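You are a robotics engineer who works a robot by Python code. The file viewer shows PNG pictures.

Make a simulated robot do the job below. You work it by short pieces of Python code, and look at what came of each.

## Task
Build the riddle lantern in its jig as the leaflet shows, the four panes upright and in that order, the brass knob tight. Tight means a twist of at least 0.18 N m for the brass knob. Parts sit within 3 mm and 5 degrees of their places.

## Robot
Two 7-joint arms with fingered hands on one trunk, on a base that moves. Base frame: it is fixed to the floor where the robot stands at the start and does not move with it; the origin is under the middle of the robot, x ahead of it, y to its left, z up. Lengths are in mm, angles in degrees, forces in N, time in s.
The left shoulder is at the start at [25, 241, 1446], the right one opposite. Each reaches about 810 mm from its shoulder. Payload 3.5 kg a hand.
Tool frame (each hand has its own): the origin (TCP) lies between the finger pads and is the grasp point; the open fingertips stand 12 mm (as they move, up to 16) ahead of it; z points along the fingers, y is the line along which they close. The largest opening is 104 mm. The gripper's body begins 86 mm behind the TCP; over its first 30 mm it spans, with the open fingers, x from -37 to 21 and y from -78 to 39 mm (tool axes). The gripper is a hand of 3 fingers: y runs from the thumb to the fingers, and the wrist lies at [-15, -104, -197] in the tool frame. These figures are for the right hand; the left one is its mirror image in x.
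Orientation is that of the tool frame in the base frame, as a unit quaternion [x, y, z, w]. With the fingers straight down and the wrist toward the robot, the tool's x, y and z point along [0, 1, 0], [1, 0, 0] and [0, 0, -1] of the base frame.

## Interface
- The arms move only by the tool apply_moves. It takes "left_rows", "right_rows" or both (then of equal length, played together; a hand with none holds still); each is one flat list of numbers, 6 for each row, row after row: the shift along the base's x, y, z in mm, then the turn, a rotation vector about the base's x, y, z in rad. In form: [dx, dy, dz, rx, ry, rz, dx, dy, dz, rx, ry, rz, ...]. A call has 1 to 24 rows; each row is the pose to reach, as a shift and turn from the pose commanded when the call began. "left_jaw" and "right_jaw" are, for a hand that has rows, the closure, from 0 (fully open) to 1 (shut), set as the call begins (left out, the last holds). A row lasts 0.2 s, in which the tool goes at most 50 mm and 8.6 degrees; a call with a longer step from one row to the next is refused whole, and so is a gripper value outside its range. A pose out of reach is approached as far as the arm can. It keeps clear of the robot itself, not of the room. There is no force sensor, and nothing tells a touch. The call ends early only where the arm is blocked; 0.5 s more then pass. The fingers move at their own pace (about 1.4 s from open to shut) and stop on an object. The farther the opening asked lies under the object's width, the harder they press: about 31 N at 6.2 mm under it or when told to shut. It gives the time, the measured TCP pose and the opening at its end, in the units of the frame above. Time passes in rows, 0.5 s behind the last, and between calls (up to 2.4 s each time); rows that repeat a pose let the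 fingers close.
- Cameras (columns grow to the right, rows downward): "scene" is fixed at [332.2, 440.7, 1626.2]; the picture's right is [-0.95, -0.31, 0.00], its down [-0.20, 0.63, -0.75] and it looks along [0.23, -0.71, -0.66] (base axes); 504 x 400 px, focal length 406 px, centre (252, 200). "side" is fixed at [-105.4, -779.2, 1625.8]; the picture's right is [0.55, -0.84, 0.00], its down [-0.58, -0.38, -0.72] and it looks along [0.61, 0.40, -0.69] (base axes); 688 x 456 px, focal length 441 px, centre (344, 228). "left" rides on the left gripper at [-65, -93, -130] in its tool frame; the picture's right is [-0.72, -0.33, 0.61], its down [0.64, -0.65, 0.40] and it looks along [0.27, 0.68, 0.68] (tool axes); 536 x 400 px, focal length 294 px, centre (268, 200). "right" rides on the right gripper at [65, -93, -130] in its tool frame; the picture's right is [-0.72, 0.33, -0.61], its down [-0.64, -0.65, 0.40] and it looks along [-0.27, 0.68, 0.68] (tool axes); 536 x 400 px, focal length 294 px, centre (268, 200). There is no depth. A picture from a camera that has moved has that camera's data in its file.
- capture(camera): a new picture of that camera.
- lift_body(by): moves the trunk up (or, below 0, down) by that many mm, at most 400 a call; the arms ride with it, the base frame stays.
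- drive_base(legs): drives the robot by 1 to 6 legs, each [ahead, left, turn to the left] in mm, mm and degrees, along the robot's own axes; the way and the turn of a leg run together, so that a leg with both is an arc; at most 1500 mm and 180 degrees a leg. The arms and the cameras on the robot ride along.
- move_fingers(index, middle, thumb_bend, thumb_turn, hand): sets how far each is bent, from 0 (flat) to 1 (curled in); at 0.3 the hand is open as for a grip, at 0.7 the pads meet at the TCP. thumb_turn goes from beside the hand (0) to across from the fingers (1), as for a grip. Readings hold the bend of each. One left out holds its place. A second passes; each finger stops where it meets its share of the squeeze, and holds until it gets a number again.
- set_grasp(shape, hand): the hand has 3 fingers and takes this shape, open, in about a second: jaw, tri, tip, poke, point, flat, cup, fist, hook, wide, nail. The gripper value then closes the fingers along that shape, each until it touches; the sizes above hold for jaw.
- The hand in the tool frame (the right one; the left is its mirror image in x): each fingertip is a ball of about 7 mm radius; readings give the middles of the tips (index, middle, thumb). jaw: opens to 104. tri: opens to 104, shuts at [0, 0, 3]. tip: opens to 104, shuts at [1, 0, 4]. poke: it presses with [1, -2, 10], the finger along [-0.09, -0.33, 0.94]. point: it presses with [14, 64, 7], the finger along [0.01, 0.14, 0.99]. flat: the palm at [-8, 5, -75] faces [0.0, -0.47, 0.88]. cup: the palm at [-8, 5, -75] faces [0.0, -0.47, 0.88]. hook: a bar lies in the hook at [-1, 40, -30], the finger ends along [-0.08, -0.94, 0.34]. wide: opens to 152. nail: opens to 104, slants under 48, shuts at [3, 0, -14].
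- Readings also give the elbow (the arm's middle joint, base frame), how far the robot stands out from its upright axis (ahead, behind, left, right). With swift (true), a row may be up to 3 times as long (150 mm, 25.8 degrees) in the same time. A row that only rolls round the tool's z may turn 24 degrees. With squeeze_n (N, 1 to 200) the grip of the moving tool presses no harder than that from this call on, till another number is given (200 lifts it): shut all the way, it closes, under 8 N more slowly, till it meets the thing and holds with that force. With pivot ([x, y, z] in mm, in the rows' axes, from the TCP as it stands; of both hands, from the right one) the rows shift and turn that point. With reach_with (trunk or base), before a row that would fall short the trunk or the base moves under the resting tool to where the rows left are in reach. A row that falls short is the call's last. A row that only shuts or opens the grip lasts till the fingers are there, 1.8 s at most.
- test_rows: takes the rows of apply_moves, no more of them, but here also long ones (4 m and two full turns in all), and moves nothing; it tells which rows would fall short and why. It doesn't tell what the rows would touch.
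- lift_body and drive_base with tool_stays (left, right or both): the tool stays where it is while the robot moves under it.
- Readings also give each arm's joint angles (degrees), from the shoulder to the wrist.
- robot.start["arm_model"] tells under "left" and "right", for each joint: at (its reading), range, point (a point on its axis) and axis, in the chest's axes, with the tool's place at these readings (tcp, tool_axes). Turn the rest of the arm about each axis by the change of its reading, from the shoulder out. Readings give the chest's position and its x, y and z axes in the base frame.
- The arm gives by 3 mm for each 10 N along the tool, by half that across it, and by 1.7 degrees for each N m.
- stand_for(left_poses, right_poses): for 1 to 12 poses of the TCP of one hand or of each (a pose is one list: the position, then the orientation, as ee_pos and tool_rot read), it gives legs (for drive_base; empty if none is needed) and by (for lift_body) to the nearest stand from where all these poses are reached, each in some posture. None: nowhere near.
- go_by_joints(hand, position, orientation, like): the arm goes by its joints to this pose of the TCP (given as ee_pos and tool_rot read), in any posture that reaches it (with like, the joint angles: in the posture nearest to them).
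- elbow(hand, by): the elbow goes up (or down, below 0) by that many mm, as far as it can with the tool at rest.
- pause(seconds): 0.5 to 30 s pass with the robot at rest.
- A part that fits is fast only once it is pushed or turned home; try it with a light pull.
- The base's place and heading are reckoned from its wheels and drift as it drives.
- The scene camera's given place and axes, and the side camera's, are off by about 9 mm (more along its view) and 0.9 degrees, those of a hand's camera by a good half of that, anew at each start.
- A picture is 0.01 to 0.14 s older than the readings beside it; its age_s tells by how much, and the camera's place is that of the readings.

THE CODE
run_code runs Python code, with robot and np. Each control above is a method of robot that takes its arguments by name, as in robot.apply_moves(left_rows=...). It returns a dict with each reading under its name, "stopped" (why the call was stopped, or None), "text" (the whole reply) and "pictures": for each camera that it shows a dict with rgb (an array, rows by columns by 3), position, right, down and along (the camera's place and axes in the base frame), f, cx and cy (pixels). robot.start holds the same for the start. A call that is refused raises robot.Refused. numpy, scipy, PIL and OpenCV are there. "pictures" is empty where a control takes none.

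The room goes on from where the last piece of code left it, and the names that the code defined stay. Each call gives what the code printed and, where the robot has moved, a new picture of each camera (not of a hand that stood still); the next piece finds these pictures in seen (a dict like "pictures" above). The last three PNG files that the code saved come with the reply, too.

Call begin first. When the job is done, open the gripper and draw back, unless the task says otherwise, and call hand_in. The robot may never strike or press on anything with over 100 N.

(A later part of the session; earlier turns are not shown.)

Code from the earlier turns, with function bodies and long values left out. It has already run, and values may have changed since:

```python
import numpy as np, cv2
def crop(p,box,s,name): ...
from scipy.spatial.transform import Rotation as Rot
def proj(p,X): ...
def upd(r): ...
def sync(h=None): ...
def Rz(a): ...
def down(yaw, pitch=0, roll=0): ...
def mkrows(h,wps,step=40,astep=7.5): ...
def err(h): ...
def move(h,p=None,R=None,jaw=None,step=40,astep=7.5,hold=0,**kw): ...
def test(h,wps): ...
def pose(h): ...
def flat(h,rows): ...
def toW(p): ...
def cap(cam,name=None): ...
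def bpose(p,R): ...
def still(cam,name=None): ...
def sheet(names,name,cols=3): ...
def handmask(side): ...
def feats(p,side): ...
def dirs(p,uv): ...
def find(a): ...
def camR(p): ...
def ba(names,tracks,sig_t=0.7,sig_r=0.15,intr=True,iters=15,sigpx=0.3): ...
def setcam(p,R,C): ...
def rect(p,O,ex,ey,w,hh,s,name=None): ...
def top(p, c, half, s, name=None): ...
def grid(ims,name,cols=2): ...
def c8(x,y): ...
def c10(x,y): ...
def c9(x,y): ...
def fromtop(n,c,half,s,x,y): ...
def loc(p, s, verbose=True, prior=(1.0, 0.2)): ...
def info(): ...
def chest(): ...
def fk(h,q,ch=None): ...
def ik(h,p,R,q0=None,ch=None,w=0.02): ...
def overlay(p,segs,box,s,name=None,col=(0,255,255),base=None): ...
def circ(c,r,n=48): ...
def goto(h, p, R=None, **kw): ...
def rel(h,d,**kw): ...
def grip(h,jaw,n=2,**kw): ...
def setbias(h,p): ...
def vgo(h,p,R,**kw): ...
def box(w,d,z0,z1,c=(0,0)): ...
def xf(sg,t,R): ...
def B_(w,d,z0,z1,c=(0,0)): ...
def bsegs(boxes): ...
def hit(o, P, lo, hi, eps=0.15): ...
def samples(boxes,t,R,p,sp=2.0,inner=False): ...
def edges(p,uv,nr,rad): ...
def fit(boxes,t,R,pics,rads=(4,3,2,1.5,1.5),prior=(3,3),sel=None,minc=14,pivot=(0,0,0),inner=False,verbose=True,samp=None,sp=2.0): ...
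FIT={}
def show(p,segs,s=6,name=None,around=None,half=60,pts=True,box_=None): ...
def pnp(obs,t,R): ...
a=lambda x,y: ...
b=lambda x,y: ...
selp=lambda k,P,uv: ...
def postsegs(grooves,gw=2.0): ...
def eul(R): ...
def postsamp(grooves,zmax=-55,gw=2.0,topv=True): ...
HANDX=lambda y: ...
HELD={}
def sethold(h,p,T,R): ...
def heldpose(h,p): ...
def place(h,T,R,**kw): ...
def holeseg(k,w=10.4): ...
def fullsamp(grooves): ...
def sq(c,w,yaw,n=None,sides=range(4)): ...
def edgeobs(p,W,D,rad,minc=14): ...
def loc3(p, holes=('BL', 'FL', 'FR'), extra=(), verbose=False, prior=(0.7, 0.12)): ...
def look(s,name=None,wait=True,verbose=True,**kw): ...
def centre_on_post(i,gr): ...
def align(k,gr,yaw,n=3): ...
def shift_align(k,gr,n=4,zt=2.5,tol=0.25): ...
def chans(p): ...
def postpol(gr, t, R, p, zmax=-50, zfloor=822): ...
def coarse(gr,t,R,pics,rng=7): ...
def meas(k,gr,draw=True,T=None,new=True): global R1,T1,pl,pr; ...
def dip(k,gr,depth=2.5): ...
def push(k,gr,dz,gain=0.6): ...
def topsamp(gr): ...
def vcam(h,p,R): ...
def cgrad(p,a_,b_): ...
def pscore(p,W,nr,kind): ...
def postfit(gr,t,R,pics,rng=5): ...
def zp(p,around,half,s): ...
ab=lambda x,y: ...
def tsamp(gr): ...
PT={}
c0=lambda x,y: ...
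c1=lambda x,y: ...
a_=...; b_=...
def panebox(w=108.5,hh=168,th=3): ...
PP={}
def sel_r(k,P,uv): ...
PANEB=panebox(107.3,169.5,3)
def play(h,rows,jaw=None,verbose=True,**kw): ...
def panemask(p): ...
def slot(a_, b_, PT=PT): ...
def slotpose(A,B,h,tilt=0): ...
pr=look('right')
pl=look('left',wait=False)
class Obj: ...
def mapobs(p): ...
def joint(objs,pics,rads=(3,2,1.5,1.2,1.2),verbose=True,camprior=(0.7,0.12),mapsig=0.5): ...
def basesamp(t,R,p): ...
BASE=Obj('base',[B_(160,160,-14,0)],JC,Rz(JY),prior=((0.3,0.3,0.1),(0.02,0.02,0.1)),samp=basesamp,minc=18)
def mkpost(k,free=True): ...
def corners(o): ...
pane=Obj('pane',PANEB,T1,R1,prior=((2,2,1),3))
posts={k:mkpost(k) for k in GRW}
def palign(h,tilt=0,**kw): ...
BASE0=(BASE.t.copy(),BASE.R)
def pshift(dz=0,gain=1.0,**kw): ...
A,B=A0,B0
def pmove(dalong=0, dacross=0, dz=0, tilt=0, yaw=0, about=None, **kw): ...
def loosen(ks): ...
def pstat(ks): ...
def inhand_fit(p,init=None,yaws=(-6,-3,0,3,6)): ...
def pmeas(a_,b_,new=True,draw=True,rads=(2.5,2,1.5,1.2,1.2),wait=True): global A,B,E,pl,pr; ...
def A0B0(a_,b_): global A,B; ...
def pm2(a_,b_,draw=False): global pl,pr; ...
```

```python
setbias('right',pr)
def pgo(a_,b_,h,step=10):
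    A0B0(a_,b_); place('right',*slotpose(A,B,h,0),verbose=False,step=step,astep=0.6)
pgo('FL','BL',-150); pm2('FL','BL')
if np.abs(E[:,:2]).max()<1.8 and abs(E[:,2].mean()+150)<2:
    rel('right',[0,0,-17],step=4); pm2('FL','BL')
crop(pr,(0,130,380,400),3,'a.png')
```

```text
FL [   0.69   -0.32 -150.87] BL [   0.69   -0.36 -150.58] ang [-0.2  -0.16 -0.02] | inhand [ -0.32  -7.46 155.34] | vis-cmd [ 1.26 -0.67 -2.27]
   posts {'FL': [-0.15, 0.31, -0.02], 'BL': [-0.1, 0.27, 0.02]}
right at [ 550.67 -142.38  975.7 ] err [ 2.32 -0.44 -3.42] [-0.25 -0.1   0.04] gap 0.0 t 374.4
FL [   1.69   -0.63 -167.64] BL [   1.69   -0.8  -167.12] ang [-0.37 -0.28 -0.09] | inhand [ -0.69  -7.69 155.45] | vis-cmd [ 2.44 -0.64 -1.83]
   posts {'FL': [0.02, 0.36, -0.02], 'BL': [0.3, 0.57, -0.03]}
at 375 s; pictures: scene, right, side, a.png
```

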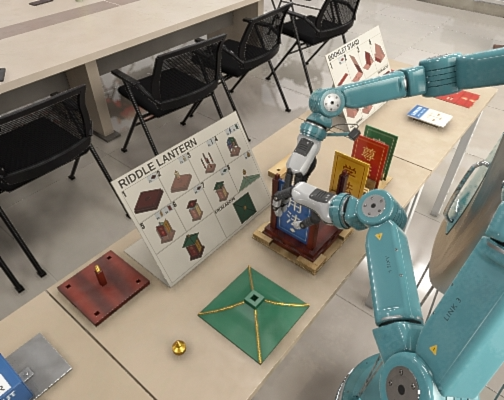

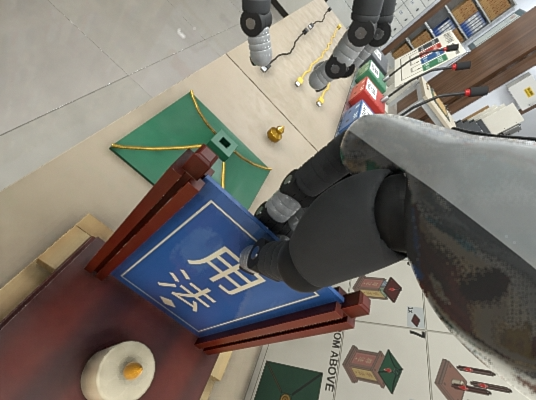

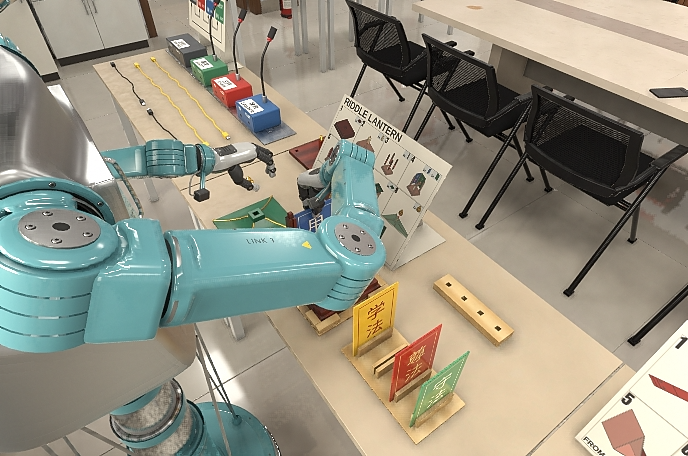

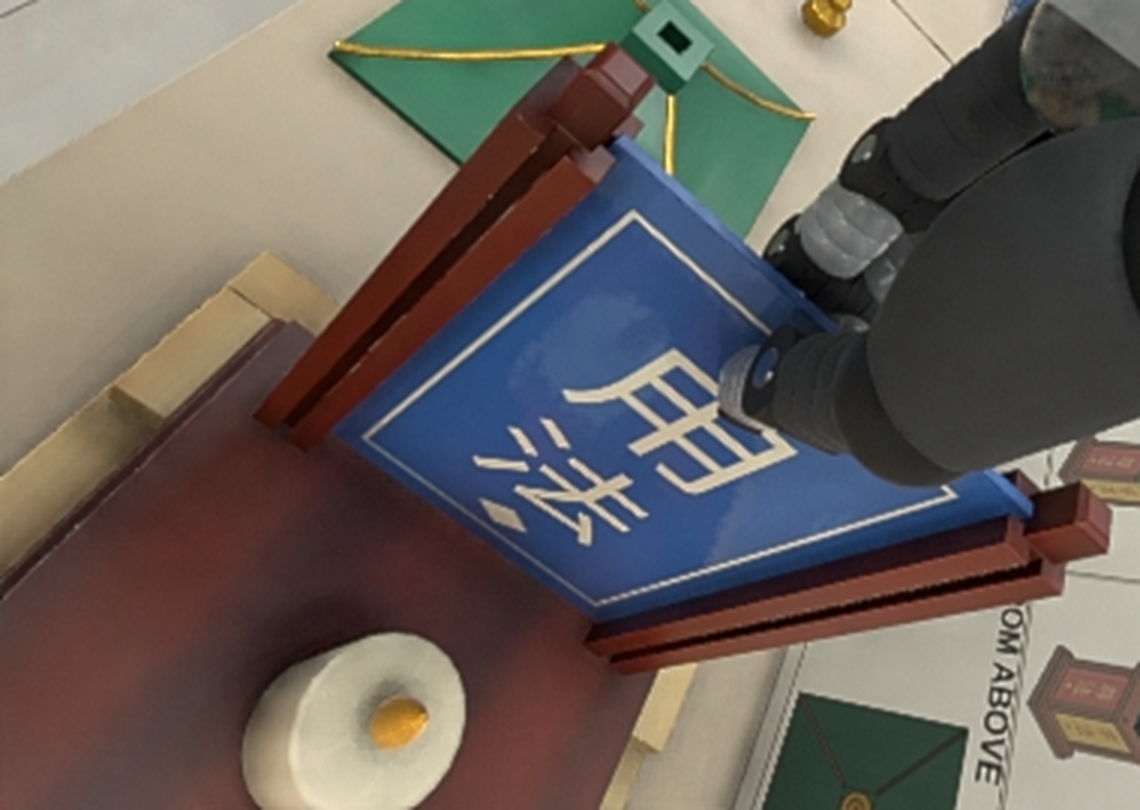

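```python
rel('right',[-0.4,0.4,-2.3],step=1.2)
grip('right',0.85,n=2); grip('right',0.72,n=2)
rel('right',[0,0,25],step=8); rel('right',[0,0,45],step=25)
pr=look('right'); pl=look('left',wait=False)
crop(pr,(0,100,400,400),2.8,'a.png')
```

```text
right at [ 549.07 -142.98  973.5 ] err [ 1.12 -1.44 -3.32] [-0.25 -0.11  0.16] gap 0.0 t 375.8
right at [ 549.26 -142.91  974.  ] err [ 1.31 -1.37 -2.82] [-0.25 -0.1   0.04] gap 15.1 t 377.2
tips [[4.6, 14.9, 3.9], [-10.9, 14.9, 3.8], [0.1, -14.9, 3.0]] [0.64, 0.64, 0.65, 1.0]
right at [ 549.13 -142.85  973.9 ] err [ 1.18 -1.31 -2.92] [-0.25 -0.1   0.04] gap 28.2 t 378.2
tips [[5.7, 21.6, 3.4], [-11.6, 21.3, 3.5], [0.0, -21.7, 3.6]] [0.59, 0.59, 0.6, 1.0]
right at [ 548.54 -142.11  998.9 ] err [ 0.59 -0.57 -2.92] [-0.25 -0.1   0.04] gap 28.3 t 379.4
right at [ 549.26 -142.91 1044.2 ] err [ 1.31 -1.37 -2.62] [-0.25 -0.1   0.04] gap 28.3 t 380.2
loc3 right pts 78 edge 28 / 38 dx [ 0.17 -1.76  0.63  0.02 -0.11  0.04] sd [0.43 0.38 0.42] | vis-cmd [ 2.81 -0.77 -3.2 ] [-0.24 -0.22  0.19]
loc3 left pts 240 edge 5 / 7 dx [-0.   -0.46 -0.12 -0.03 -0.12 -0.04] sd [0.16 0.12 0.11] | vis-cmd [-2.3   0.06 -1.45] [0.06 0.17 0.04]
at 381 s; pictures: scene, right, side, a.png
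```

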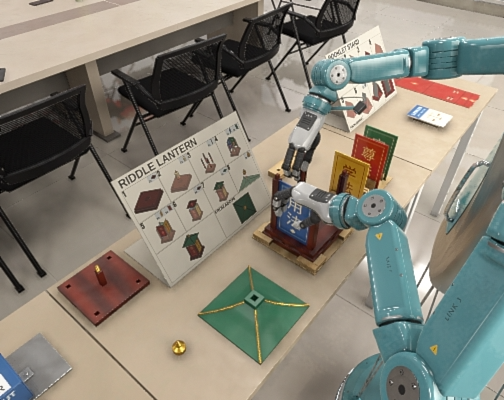

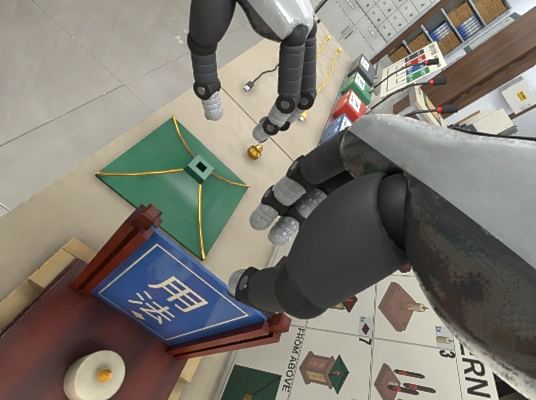

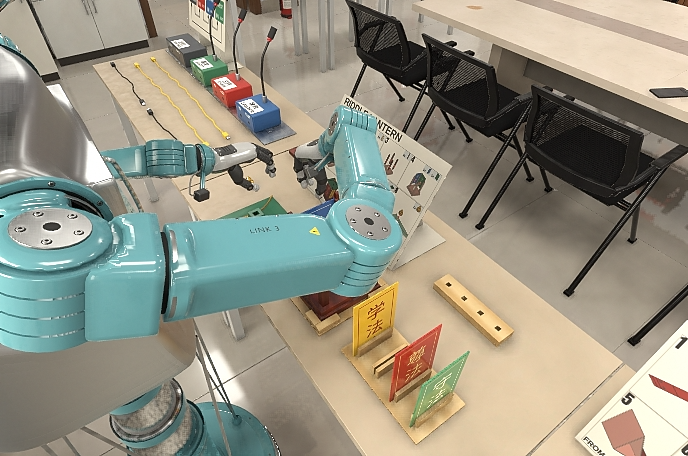

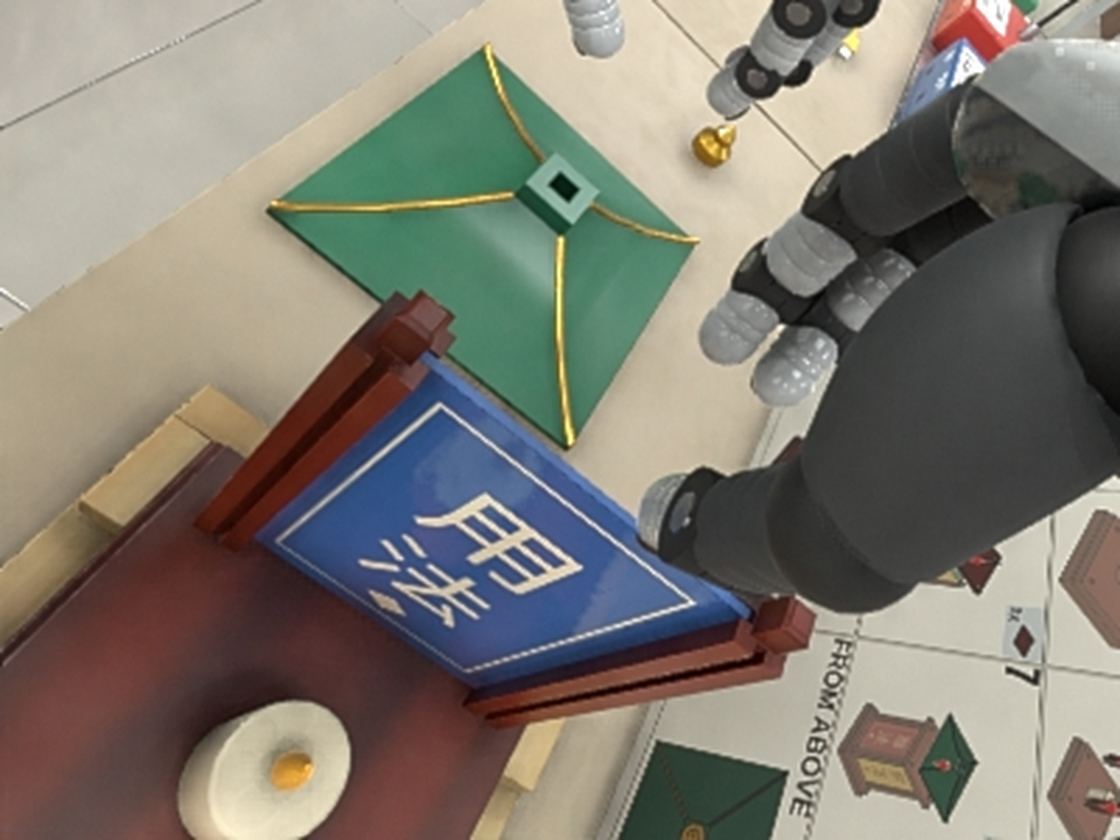

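```python
print(pane.prior,pane.pivot,pane.minc)
A0B0('FL','BL'); T,R=slotpose(A,B,-169.9)
blue=Obj('blue',PANEB,T,R,prior=((0.5,0.5,0.7),(0.2,0.2,0.2)),minc=pane.minc)
loosen(['FL','BL'])
for k in posts: posts[k].t,posts[k].R=PT[k]
BASE.t,BASE.R=BASE0
joint([BASE,blue]+list(posts.values()),[pr,pl])
print(blue.t,eul(blue.R)); pstat(['FL','BL']); print([eul(posts[k].R) for k in('FL','BL')])
blue.prior=None; SET=[blue]
print(PP)
setbias('right',pr)
move('right',[545,-260,1080],down(89.2))
vgo('right',[528,-575,1010],down(89.2),jaw=0.7)
pr=look('right'); setbias('right',pr)
sg=np.concatenate([xf(bsegs(PANEB),*PP[k]) for k in PP if k!='blue']) if isinstance(PP,dict) else None
overlay(pr,sg,(0,100,400,400),3,'a.png')
```

```text
((2, 2, 1), 3) [0. 0. 0.] 10
base/r:13(0.09) blue/r:86(0.11) BL/r:93(0.14) FL/r:347(0.19) base/l:4(0.15) blue/l:63(0.15) BR/l:19(0.15) BL/l:240(0.09) FL/l:138(0.14)
[ 552.73 -141.83  988.19] [-0.04 -0.07 -1.09]
   posts {'FL': [-0.08, 0.15, -0.02], 'BL': [0.32, -0.23, -0.02]}
[array([-0.02, -0.02, -0.21]), array([ 0.08,  0.11, -0.83])]
{'y': (array([ 530.7 , -388.52,  953.23]), Rotation.from_matrix(array([[ 1.  ,  0.  , -0.  ],
                            [-0.  ,  1.  ,  0.02],
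                            [ 0.  , -0.02,  1.  ]]))), 'b': (array([ 528.79, -448.7 ,  954.46]), Rotation.from_matrix(array([[ 1.  ,  0.01,  0.  ],
                            [-0.01,  1.  ,  0.02],
                            [-0.  , -0.02,  1.  ]]))), 'r': (array([ 529.43, -508.43,  954.28]), Rotation.from_matrix(array([[ 1.  ,  0.01, -0.  ],
                            [-0.01,  1.  ,  0.03],
                            [ 0.  , -0.02,  1.  ]]))), 'g': (array([ 528.84, -575.49,  951.75]), Rotation.from_matrix(array([[ 1.  ,  0.02,  0.  ],
                            [-0.02,  1.  , -0.02],
                            [-0.  ,  0.02,  1.  ]])))}
right at [ 547.38 -259.47 1078.6 ] err [ 2.38  0.53 -1.4 ] [-0.09 -0.13  0.47] gap 28.3 t 382.0
right at [ 525.85 -574.54 1008.5 ] err [ 0.4  -0.42 -3.91] [-0.34 -0.14  0.2 ] gap 31.1 t 384.4
loc3 right pts 2 edge 20 / 32 dx [-0.13 -0.21 -0.35 -0.11 -0.    0.07] sd [0.66 0.63 0.64] | vis-cmd [-0.52 -0.36 -2.95] [-0.46 -0.31  0.15]
at 385 s; pictures: scene, right, side, a.png
```

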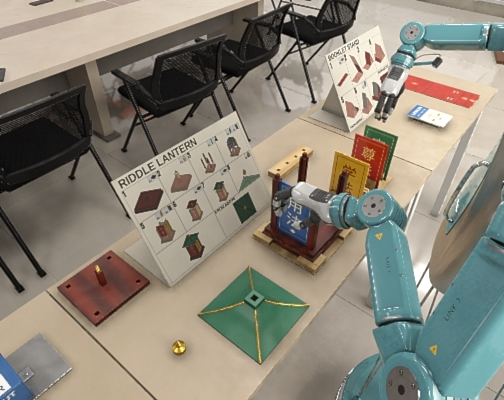

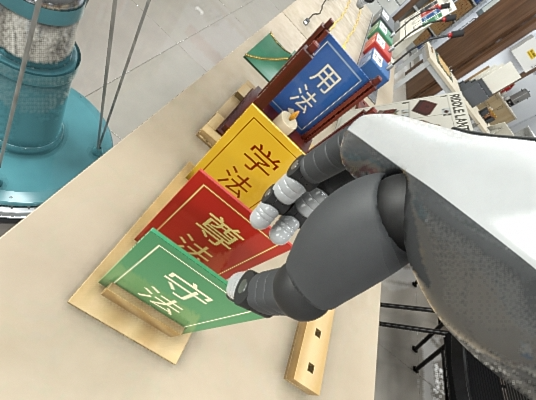

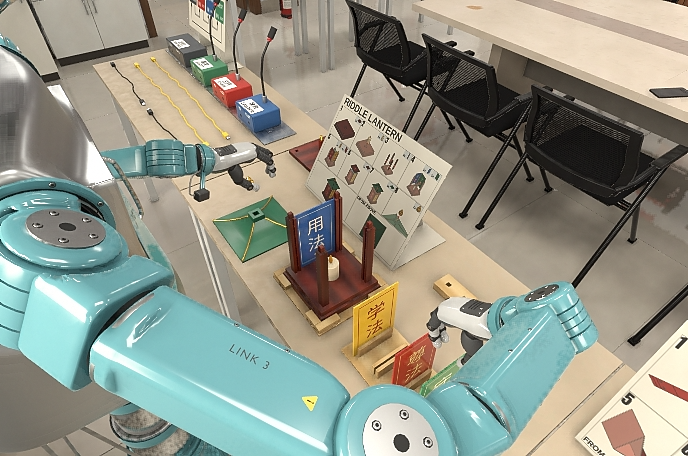

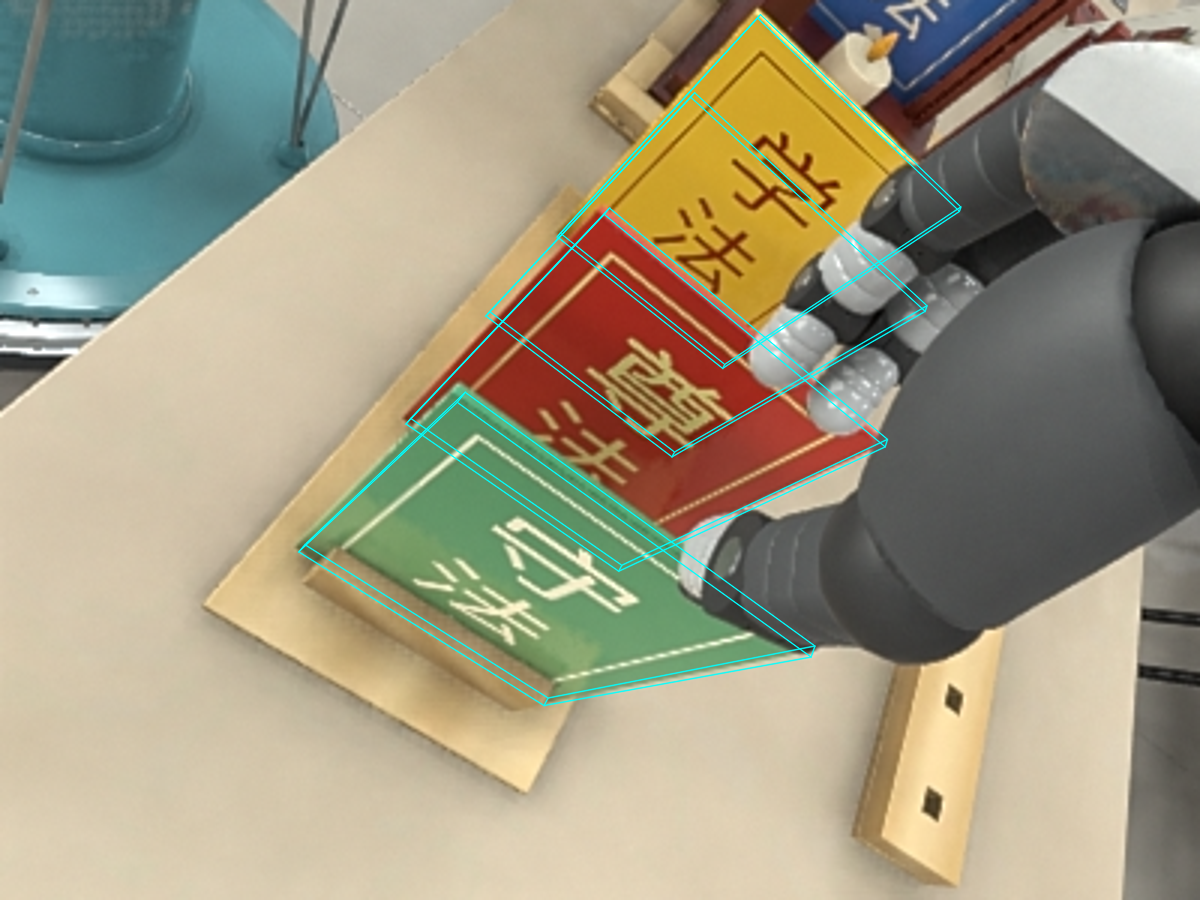

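```python
pr['mask']=handmask('right')
T,R=fit(PANEB,[528.8,-574,954.4],Rz(-0.8)*Rot.from_euler('x',0,degrees=True),[pr],rads=(4,3,2,1.5,1.2),prior=((2,3,0.2),(2,0.1,0.3)),sel=lambda k,P,uv:P[:,2]>-140)
print(T,eul(R), T+R.apply([0,0,-169.5]))
show(pr,xf(bsegs(PANEB),T,R),6,'a.png',box_=(90,215,290,345))
print('vt',pr['vt'][0])
test('right',[([528,-575,1150],down(89.2)),([580,-400,1195],down(45)),([612,-203,1195],down(-0.85)),([612,-203,973],down(-0.85))])
for p_,R_ in [([690,-110,1020],down(-88,28)),([680,-90,1030],down(-80,28)),([660,-60,1030],down(-70,28))]:
    test('left',[([550,0,1080],down(-40,28)),(p_,R_)])
```

```text
fit n [130] inl 0.88 med 0.08 dx [-1.94 -1.37 -0.02  1.09 -0.09  0.01] sd [0.12 0.14 0.2  0.15 0.08 0.17]
[ 526.86 -575.37  954.38] [ 1.09 -0.07 -0.79] [ 527.13 -572.15  784.91]
vt [ 524.93 -574.48 1009.46]
every row is in reach
right fingertips at the last pose, as now bent (base frame): [[527.0, -407.0, 965.0], [521.0, -423.0, 965.0], [482.0, -396.0, 967.0]]
left hand would fall short: row 2 (row 2: the arm is stretched; short by 20.0 mm and 5.0 degrees; the last pose is in reach with the trunk moved by -200.0 mm; with reach_with the robot looks for a place from which the rows are in reach)
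left fingertips at the last pose, as now bent (base frame): [[594.0, -362.0, 1027.0], [610.0, -367.0, 1027.0], [613.0, -325.0, 1006.0]]
every row is in reach
left fingertips at the last pose, as now bent (base frame): [[595.0, -341.0, 1037.0], [611.0, -344.0, 1037.0], [608.0, -302.0, 1016.0]]
every row is in reach
left fingertips at the last pose, as now bent (base frame): [[590.0, -307.0, 1037.0], [607.0, -308.0, 1037.0], [596.0, -266.0, 1016.0]]
at 385 s; pictures: scene, side, a.png
```

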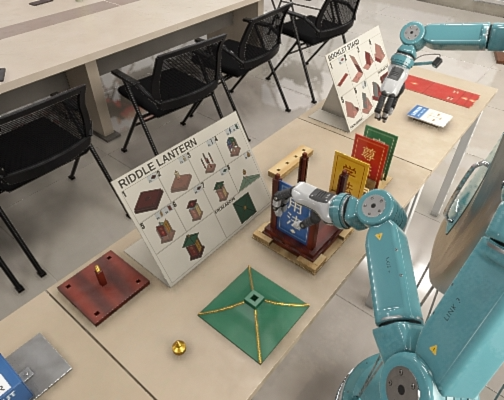

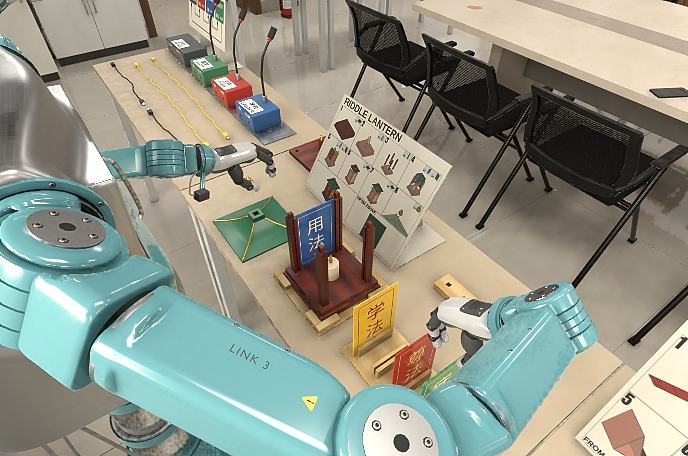

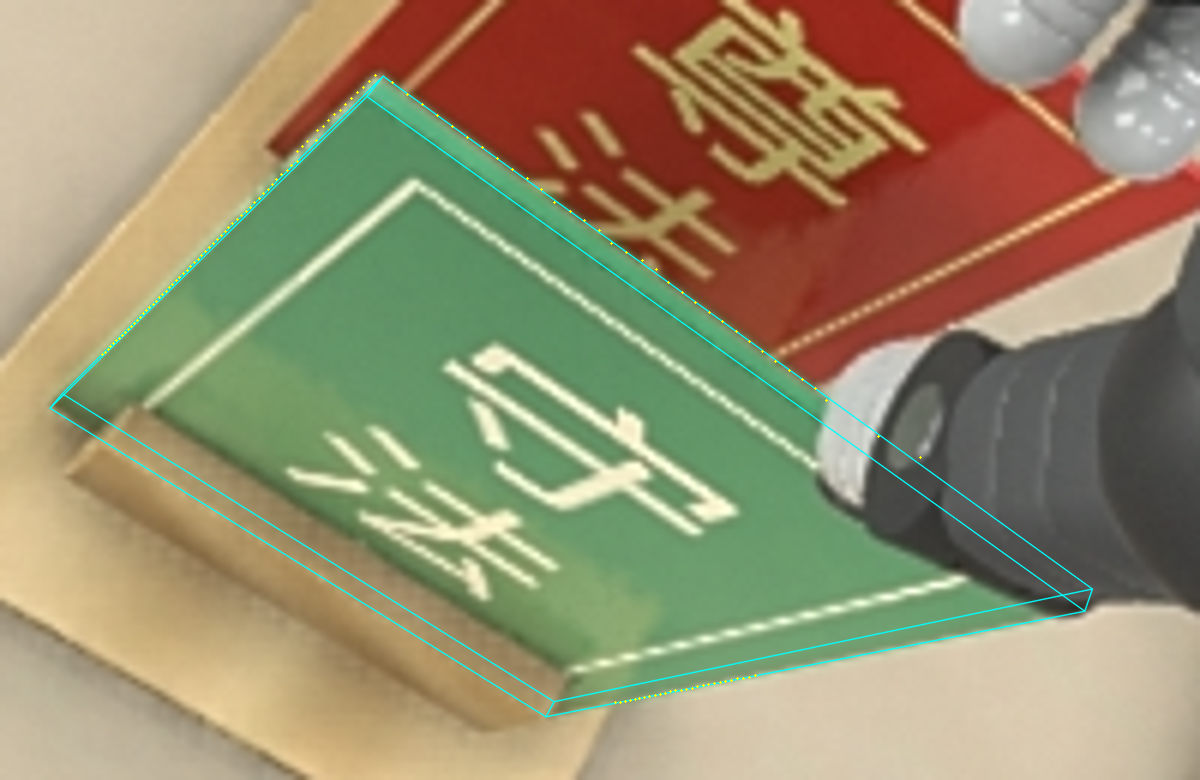

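```python
vgo('right',[526.5,-573,975],down(89.2),step=20)
vgo('right',[526.5,-573,941],down(89.2),step=10)
grip('right',0.85,n=2); grip('right',1.0,n=5,squeeze_n=25)
rel('right',[0,0,40],step=6)
pr=look('right'); panemask(pr)
T,R,sc=inhand_fit(pr); print(T,eul(R),sc); pane.t,pane.R=T,R; sethold('right',pr,T,R); print(HELD['right'][0])
show(pr,xf(bsegs(PANEB),T,R),4,'a.png',box_=(90,150,370,360))
```

```text
right at [ 527.38 -574.93  974.1 ] err [ 0.36 -2.29 -3.85] [-0.03 -0.12 -0.08] gap 31.1 t 385.9
right at [ 526.73 -574.32  940.7 ] err [-0.29 -1.68 -3.25] [-0.03 -0.12 -0.08] gap 31.1 t 387.1
right at [ 526.7  -574.54  940.7 ] err [-0.31 -1.9  -3.25] [-0.16 -0.03  0.03] gap 14.9 t 388.9
tips [[6.2, 16.7, 3.9], [-11.1, 15.4, 3.6], [-0.1, -15.8, 2.5]] [0.63, 0.64, 0.65, 1.0]
right at [ 526.67 -574.45  940.4 ] err [-0.35 -1.8  -3.55] [-0.16 -0.03  0.03] gap 0.0 t 390.4
tips [[6.1, 5.4, 3.5], [-12.0, 5.8, 2.8], [0.1, -6.4, 1.8]] [0.71, 0.71, 0.7, 1.0]
right at [ 528.41 -573.69  979.9 ] err [ 1.4  -1.05 -4.05] [-0.18  0.09  0.03] gap 0.0 t 392.2
loc3 right pts 2 edge 20 / 34 dx [ 0.12  0.14  0.36  0.04 -0.04  0.01] sd [0.61 0.62 0.61] | vis-cmd [ 1.57 -0.6  -3.37] [-0.02 -0.06  0.04]
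[ 526.76 -570.83  994.78] [-2.45 -1.51 -3.33] 183
[  1.94   2.5  -14.17]
at 393 s; pictures: scene, right, side, a.png
```

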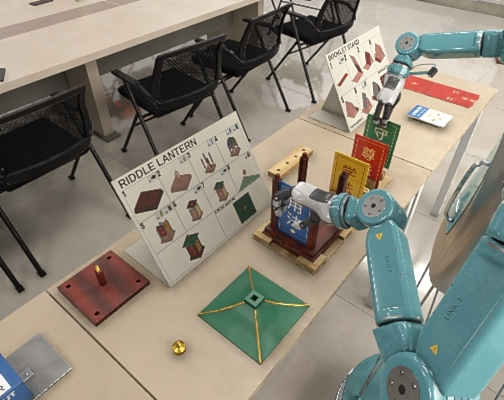

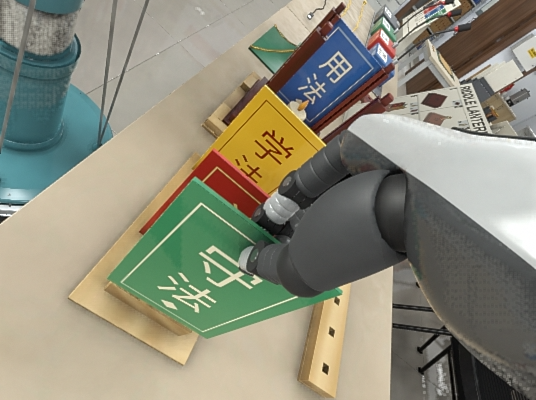

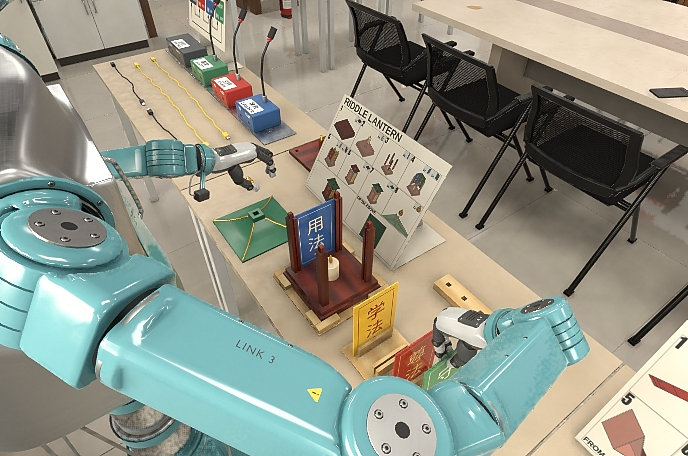

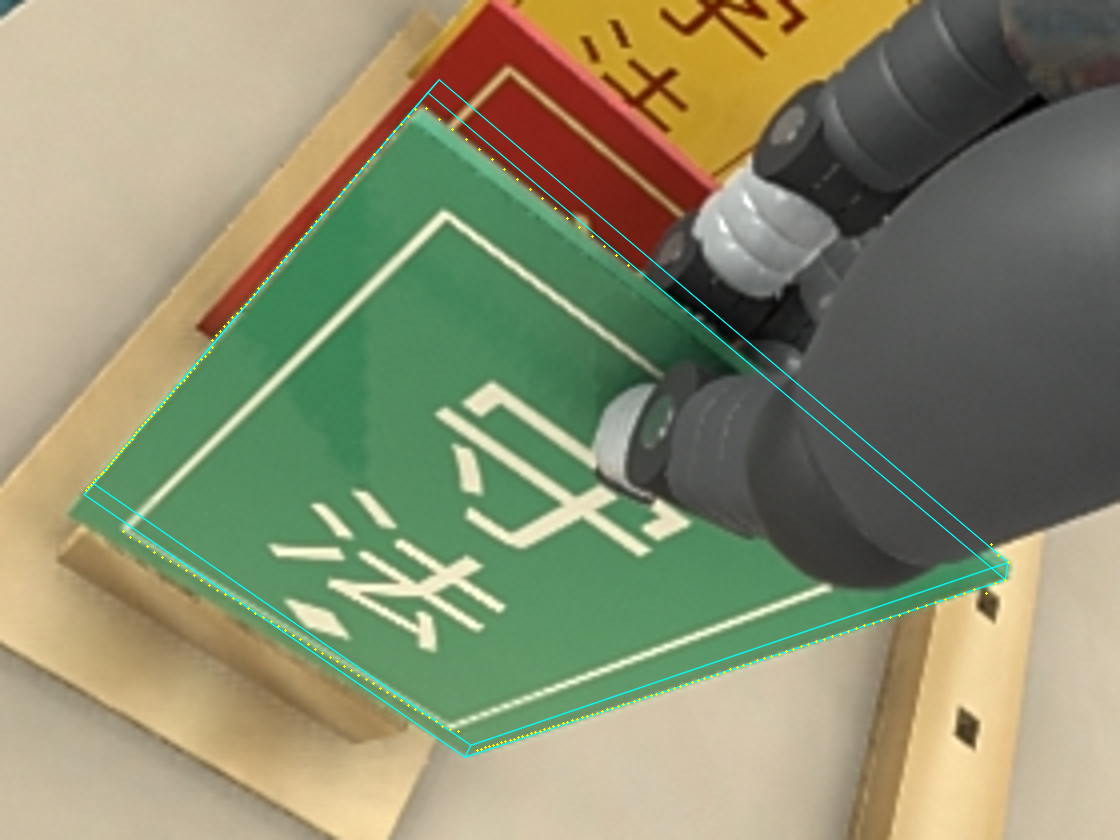

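```python
def inhand_fit2(p,yaws=(-9,-6,-3,0,3,6,9),tilts=(-2.5,)):
    t,Q=p['vt']; best=None
    Rn=Q*down(90).inv()   # pane frame for a square grip
    for yw in yaws:
      for tl in tilts:
        R0=Rn*Rz(yw)*Rot.from_euler('x',tl,degrees=True); t0=t+Q.apply([0.5,0.6,-14.5])
        T,R=fit(PANEB,t0,R0,[p],rads=(7,5,3,2,1.5,1.2),prior=((2,2,1),4),verbose=False)
        q,P,u,nr=FIT['obs'][0];sc=(np.abs(((proj(p,T+R.apply(P))-u)*nr).sum(1))<0.4).sum()
        if best is None or sc>best[0]: best=(sc,T,R)
    return best[1],best[2],best[0]
rel('right',[0,0,175],step=25)
pr=look('right'); panemask(pr)
T,R,sc=inhand_fit2(pr); print(T,eul(R),sc); pane.t,pane.R=T,R; sethold('right',pr,T,R); print(HELD['right'][0])
show(pr,xf(bsegs(PANEB),T,R),4,'a.png',box_=(90,150,370,360),pts=False)
```

```text
right at [ 529.64 -574.41 1155.8 ] err [ 2.62 -1.77 -3.15] [-0.18  0.09  0.03] gap 0.0 t 394.6
loc3 right pts 0 edge 22 / 46 dx [ 0.26 -0.1  -0.01 -0.03 -0.05 -0.07] sd [0.63 0.67 0.66] | vis-cmd [ 2.5  -0.49 -4.13] [-0.09 -0.17 -0.02]
[ 528.01 -571.54 1168.33] [-2.68 -1.32 -1.4 ] 192
[  1.57   1.65 -13.5 ]
at 395 s; pictures: scene, right, side, a.png
```

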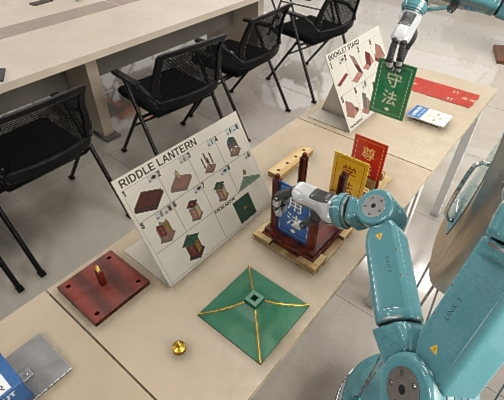

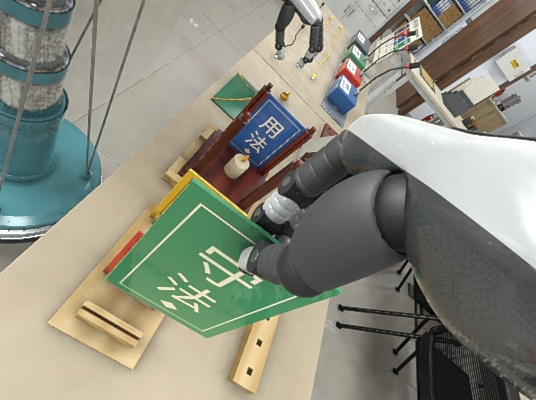

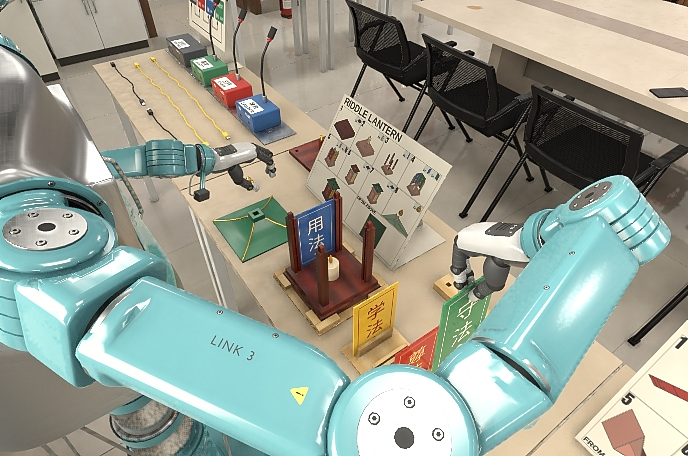

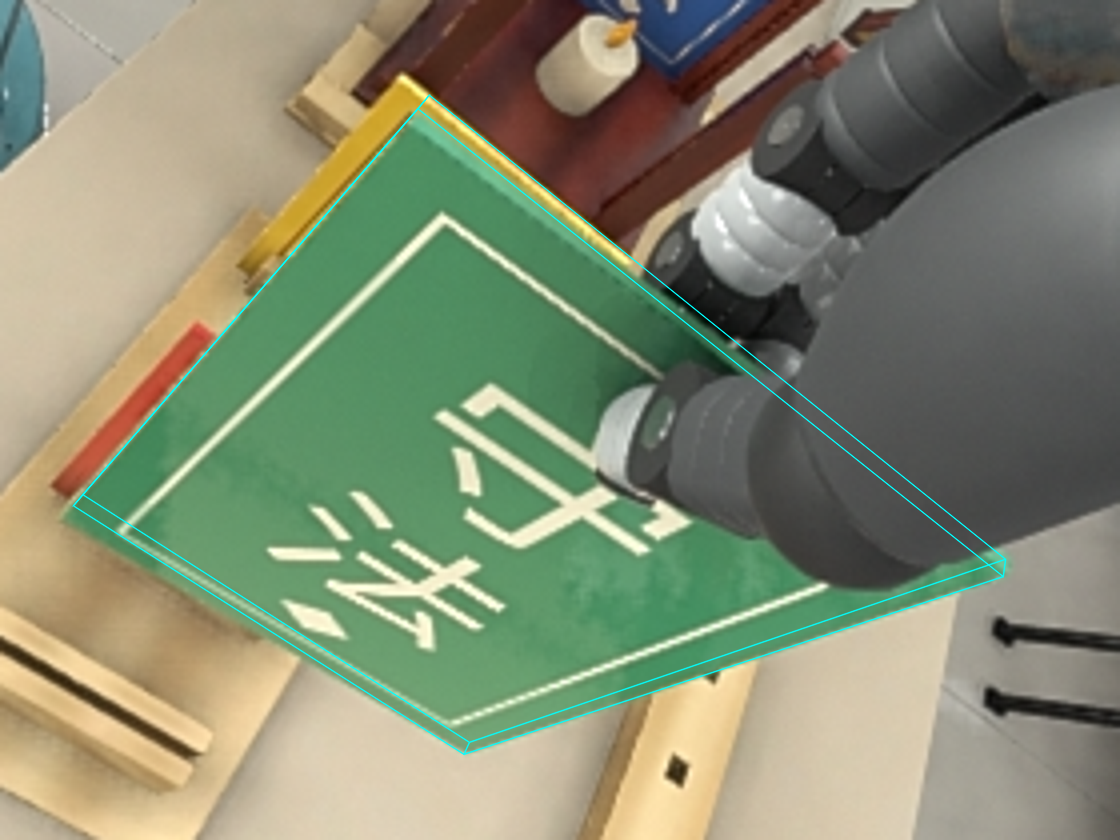

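```python
play('right',mkrows('right',[([560,-440,1215],down(50)),([612,-203,1215],down(-0.85))],step=30,astep=6))
play('left',mkrows('left',[([540,10,1075],down(-35,28)),([660,-30,1075],down(-75,28)),([684,-85,1035],down(-82,28))],step=35,astep=7))
pr=look('right'); panemask(pr); pl=look('left',wait=False); panemask(pl)
T,R,sc=inhand_fit2(pr); print(T,eul(R),sc); pane.t,pane.R=T,R; sethold('right',pr,T,R); print(HELD['right'][0], pl['position'])
show(pr,xf(bsegs(PANEB),T,R),4,'a.png',box_=(90,150,370,360),pts=False)
```

```text
right at [ 612.45 -202.94 1212.  ] err [ 0.45  0.06 -3.  ] [-0.06  0.32  0.06] gap 0.0 t 398.8
left at [ 679.5   -84.87 1035.6 ] err [-4.5   0.13  0.6 ] [-0.17  0.02  0.79] gap 30.1 t 402.6
loc3 right pts 119 edge 49 / 67 dx [-0.21  0.67  0.49  0.09 -0.06 -0.09] sd [0.16 0.24 0.17] | vis-cmd [-0.55  0.53 -2.76] [0.01 0.34 0.18]
loc3 left pts 46 edge 0 / 1 dx [ 0.23  1.53  0.53  0.03  0.11 -0.03] sd [0.22 0.19 0.21] | vis-cmd [-3.93  1.06 -0.11] [-0.19  0.07  0.72]
[ 611.22 -201.16 1226.11] [ -4.12  -1.94 -88.61] 214
[  1.31  -0.34 -13.87] [ 597.8    53.45 1100.  ]
at 403 s; pictures: scene, right, left, side, a.png
```

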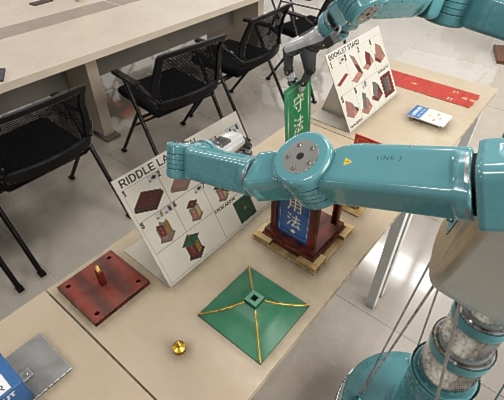

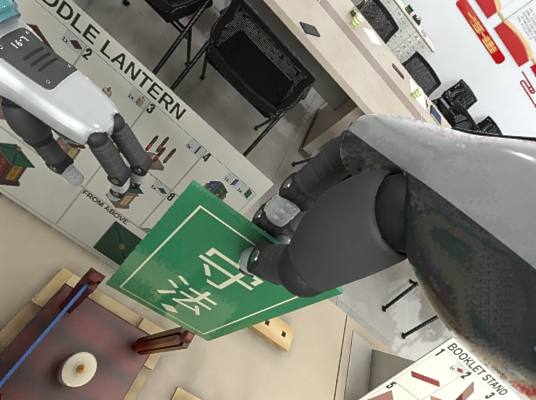

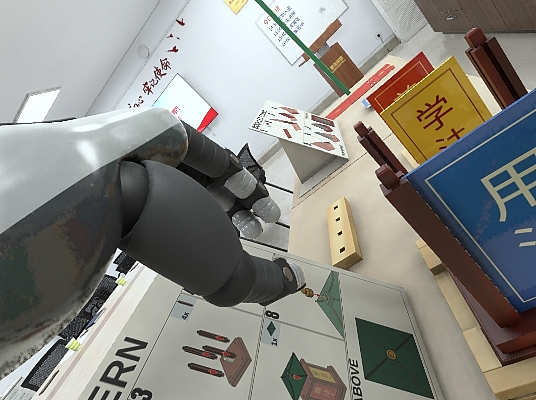

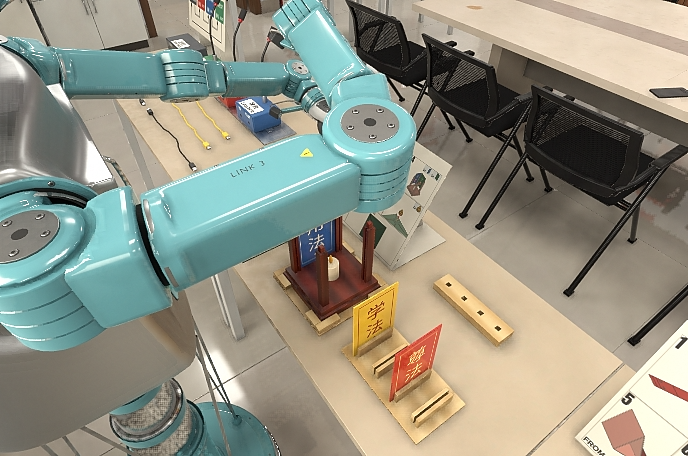

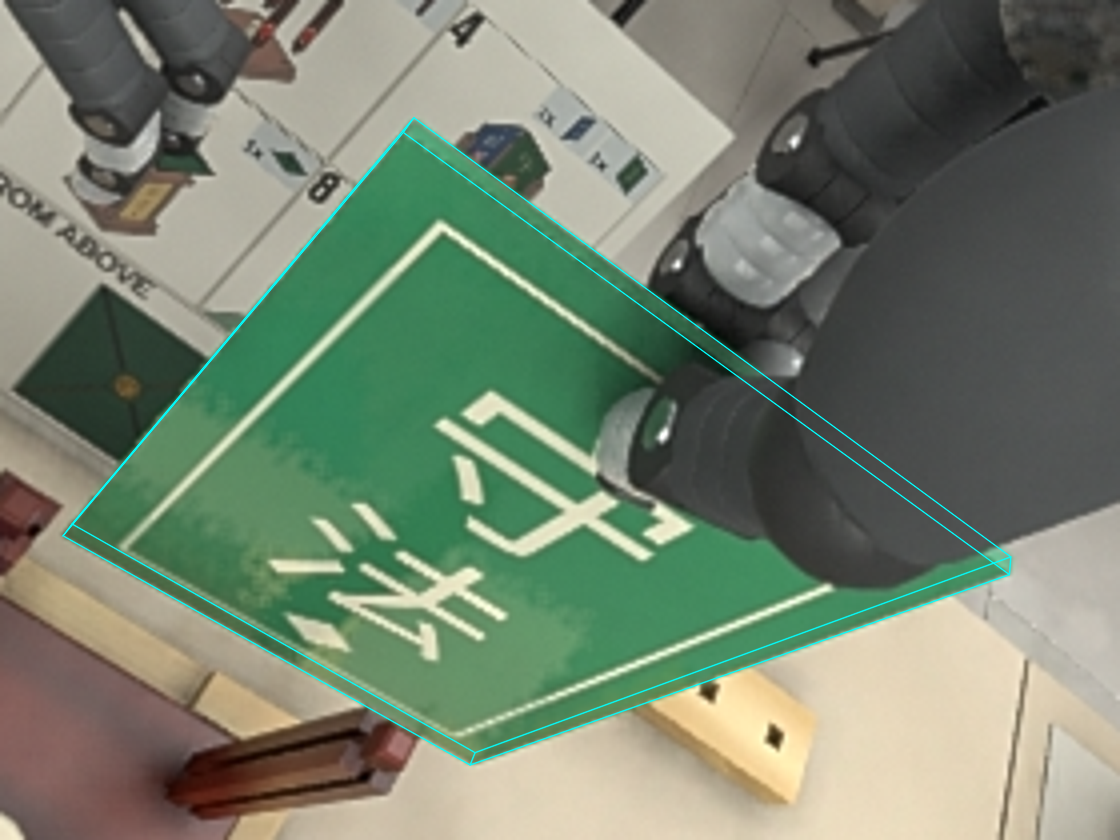

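```python
rel('left',[3,-25,-12])
a_,b_='BL','BR'
loosen([])
A0B0(a_,b_); palign(24,2.2,step=15,astep=1.5)
pm2(a_,b_,draw=True)
```

```text
SHORT (array([-7.75, 17.78,  9.5 ]), array([-0.14, -0.08,  0.82])) ['left hand out of reach, approached as far as the arm can: row 1 (row 1: the arm is stretched; short by 18.0 mm and 0.0 degrees)', "left joints allow a turn about the tool's z of: [0.0, 0.0]", 'trunk travel left (down, up): [-440.0, 314.0]']
Traceback (most recent call last):
  File "code111", line 1, in <module>
    rel('left',[3,-25,-12])
    ~~~^^^^^^^^^^^^^^^^^^^^
  File "code24", line 2, in rel
    def rel(h,d,**kw): return move(h,CMD[h][0]+np.array(d,float),**kw)
                              ~~~~^^^^^^^^^^^^^^^^^^^^^^^^^^^^^^^^^^^^
  File "code3", line 49, in move
    return play(h,rows,jaw,**kw)
  File "code77", line 10, in play
    print('SHORT',e,[l for l in r['text'].split('\n') if ':' not in l[:28] or 'short' in l]); sync(h); raise RuntimeError('fell short')
                                                                                                       ^^^^^^^^^^^^^^^^^^^^^^^^^^^^^^^^
RuntimeError: fell short
at 404 s; pictures: scene, left, side
```

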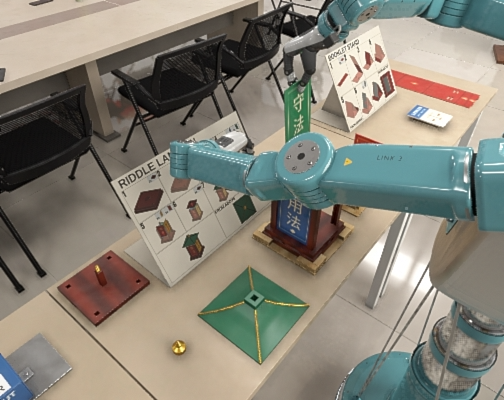

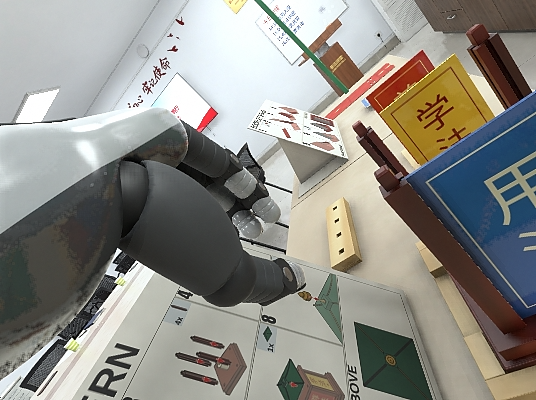

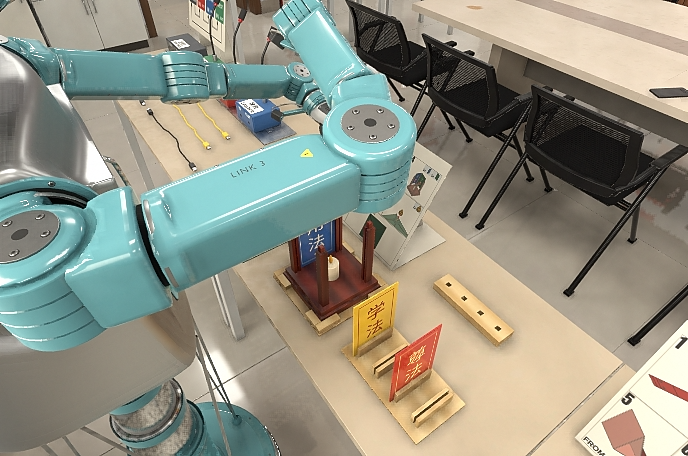

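```python
a_,b_='BL','BR'
loosen([])
A0B0(a_,b_); palign(24,2.2,step=15,astep=1.5)
pm2(a_,b_,draw=True)
```

```text
base/r:45(0.12) pane/r:242(0.18) BR/r:527(0.11) BL/r:249(0.24) blue/r:75(0.09) pane/l:180(0.16) BR/l:166(0.12) BL/l:228(0.15) FR/l:300(0.15) blue/l:41(0.15)
BL [ 1.31 -0.38 25.53] BR [ 1.23  0.4  21.65] ang [-0.41  2.07  0.42] | inhand [ -5.19 -11.93 155.05] | vis-cmd [ 0.37 -0.34 -3.23]
   posts {'BL': [-0.32, -0.13, 0.03], 'BR': [0.0, 0.05, -0.02]}
at 406 s; pictures: scene, right, side, a.png
```

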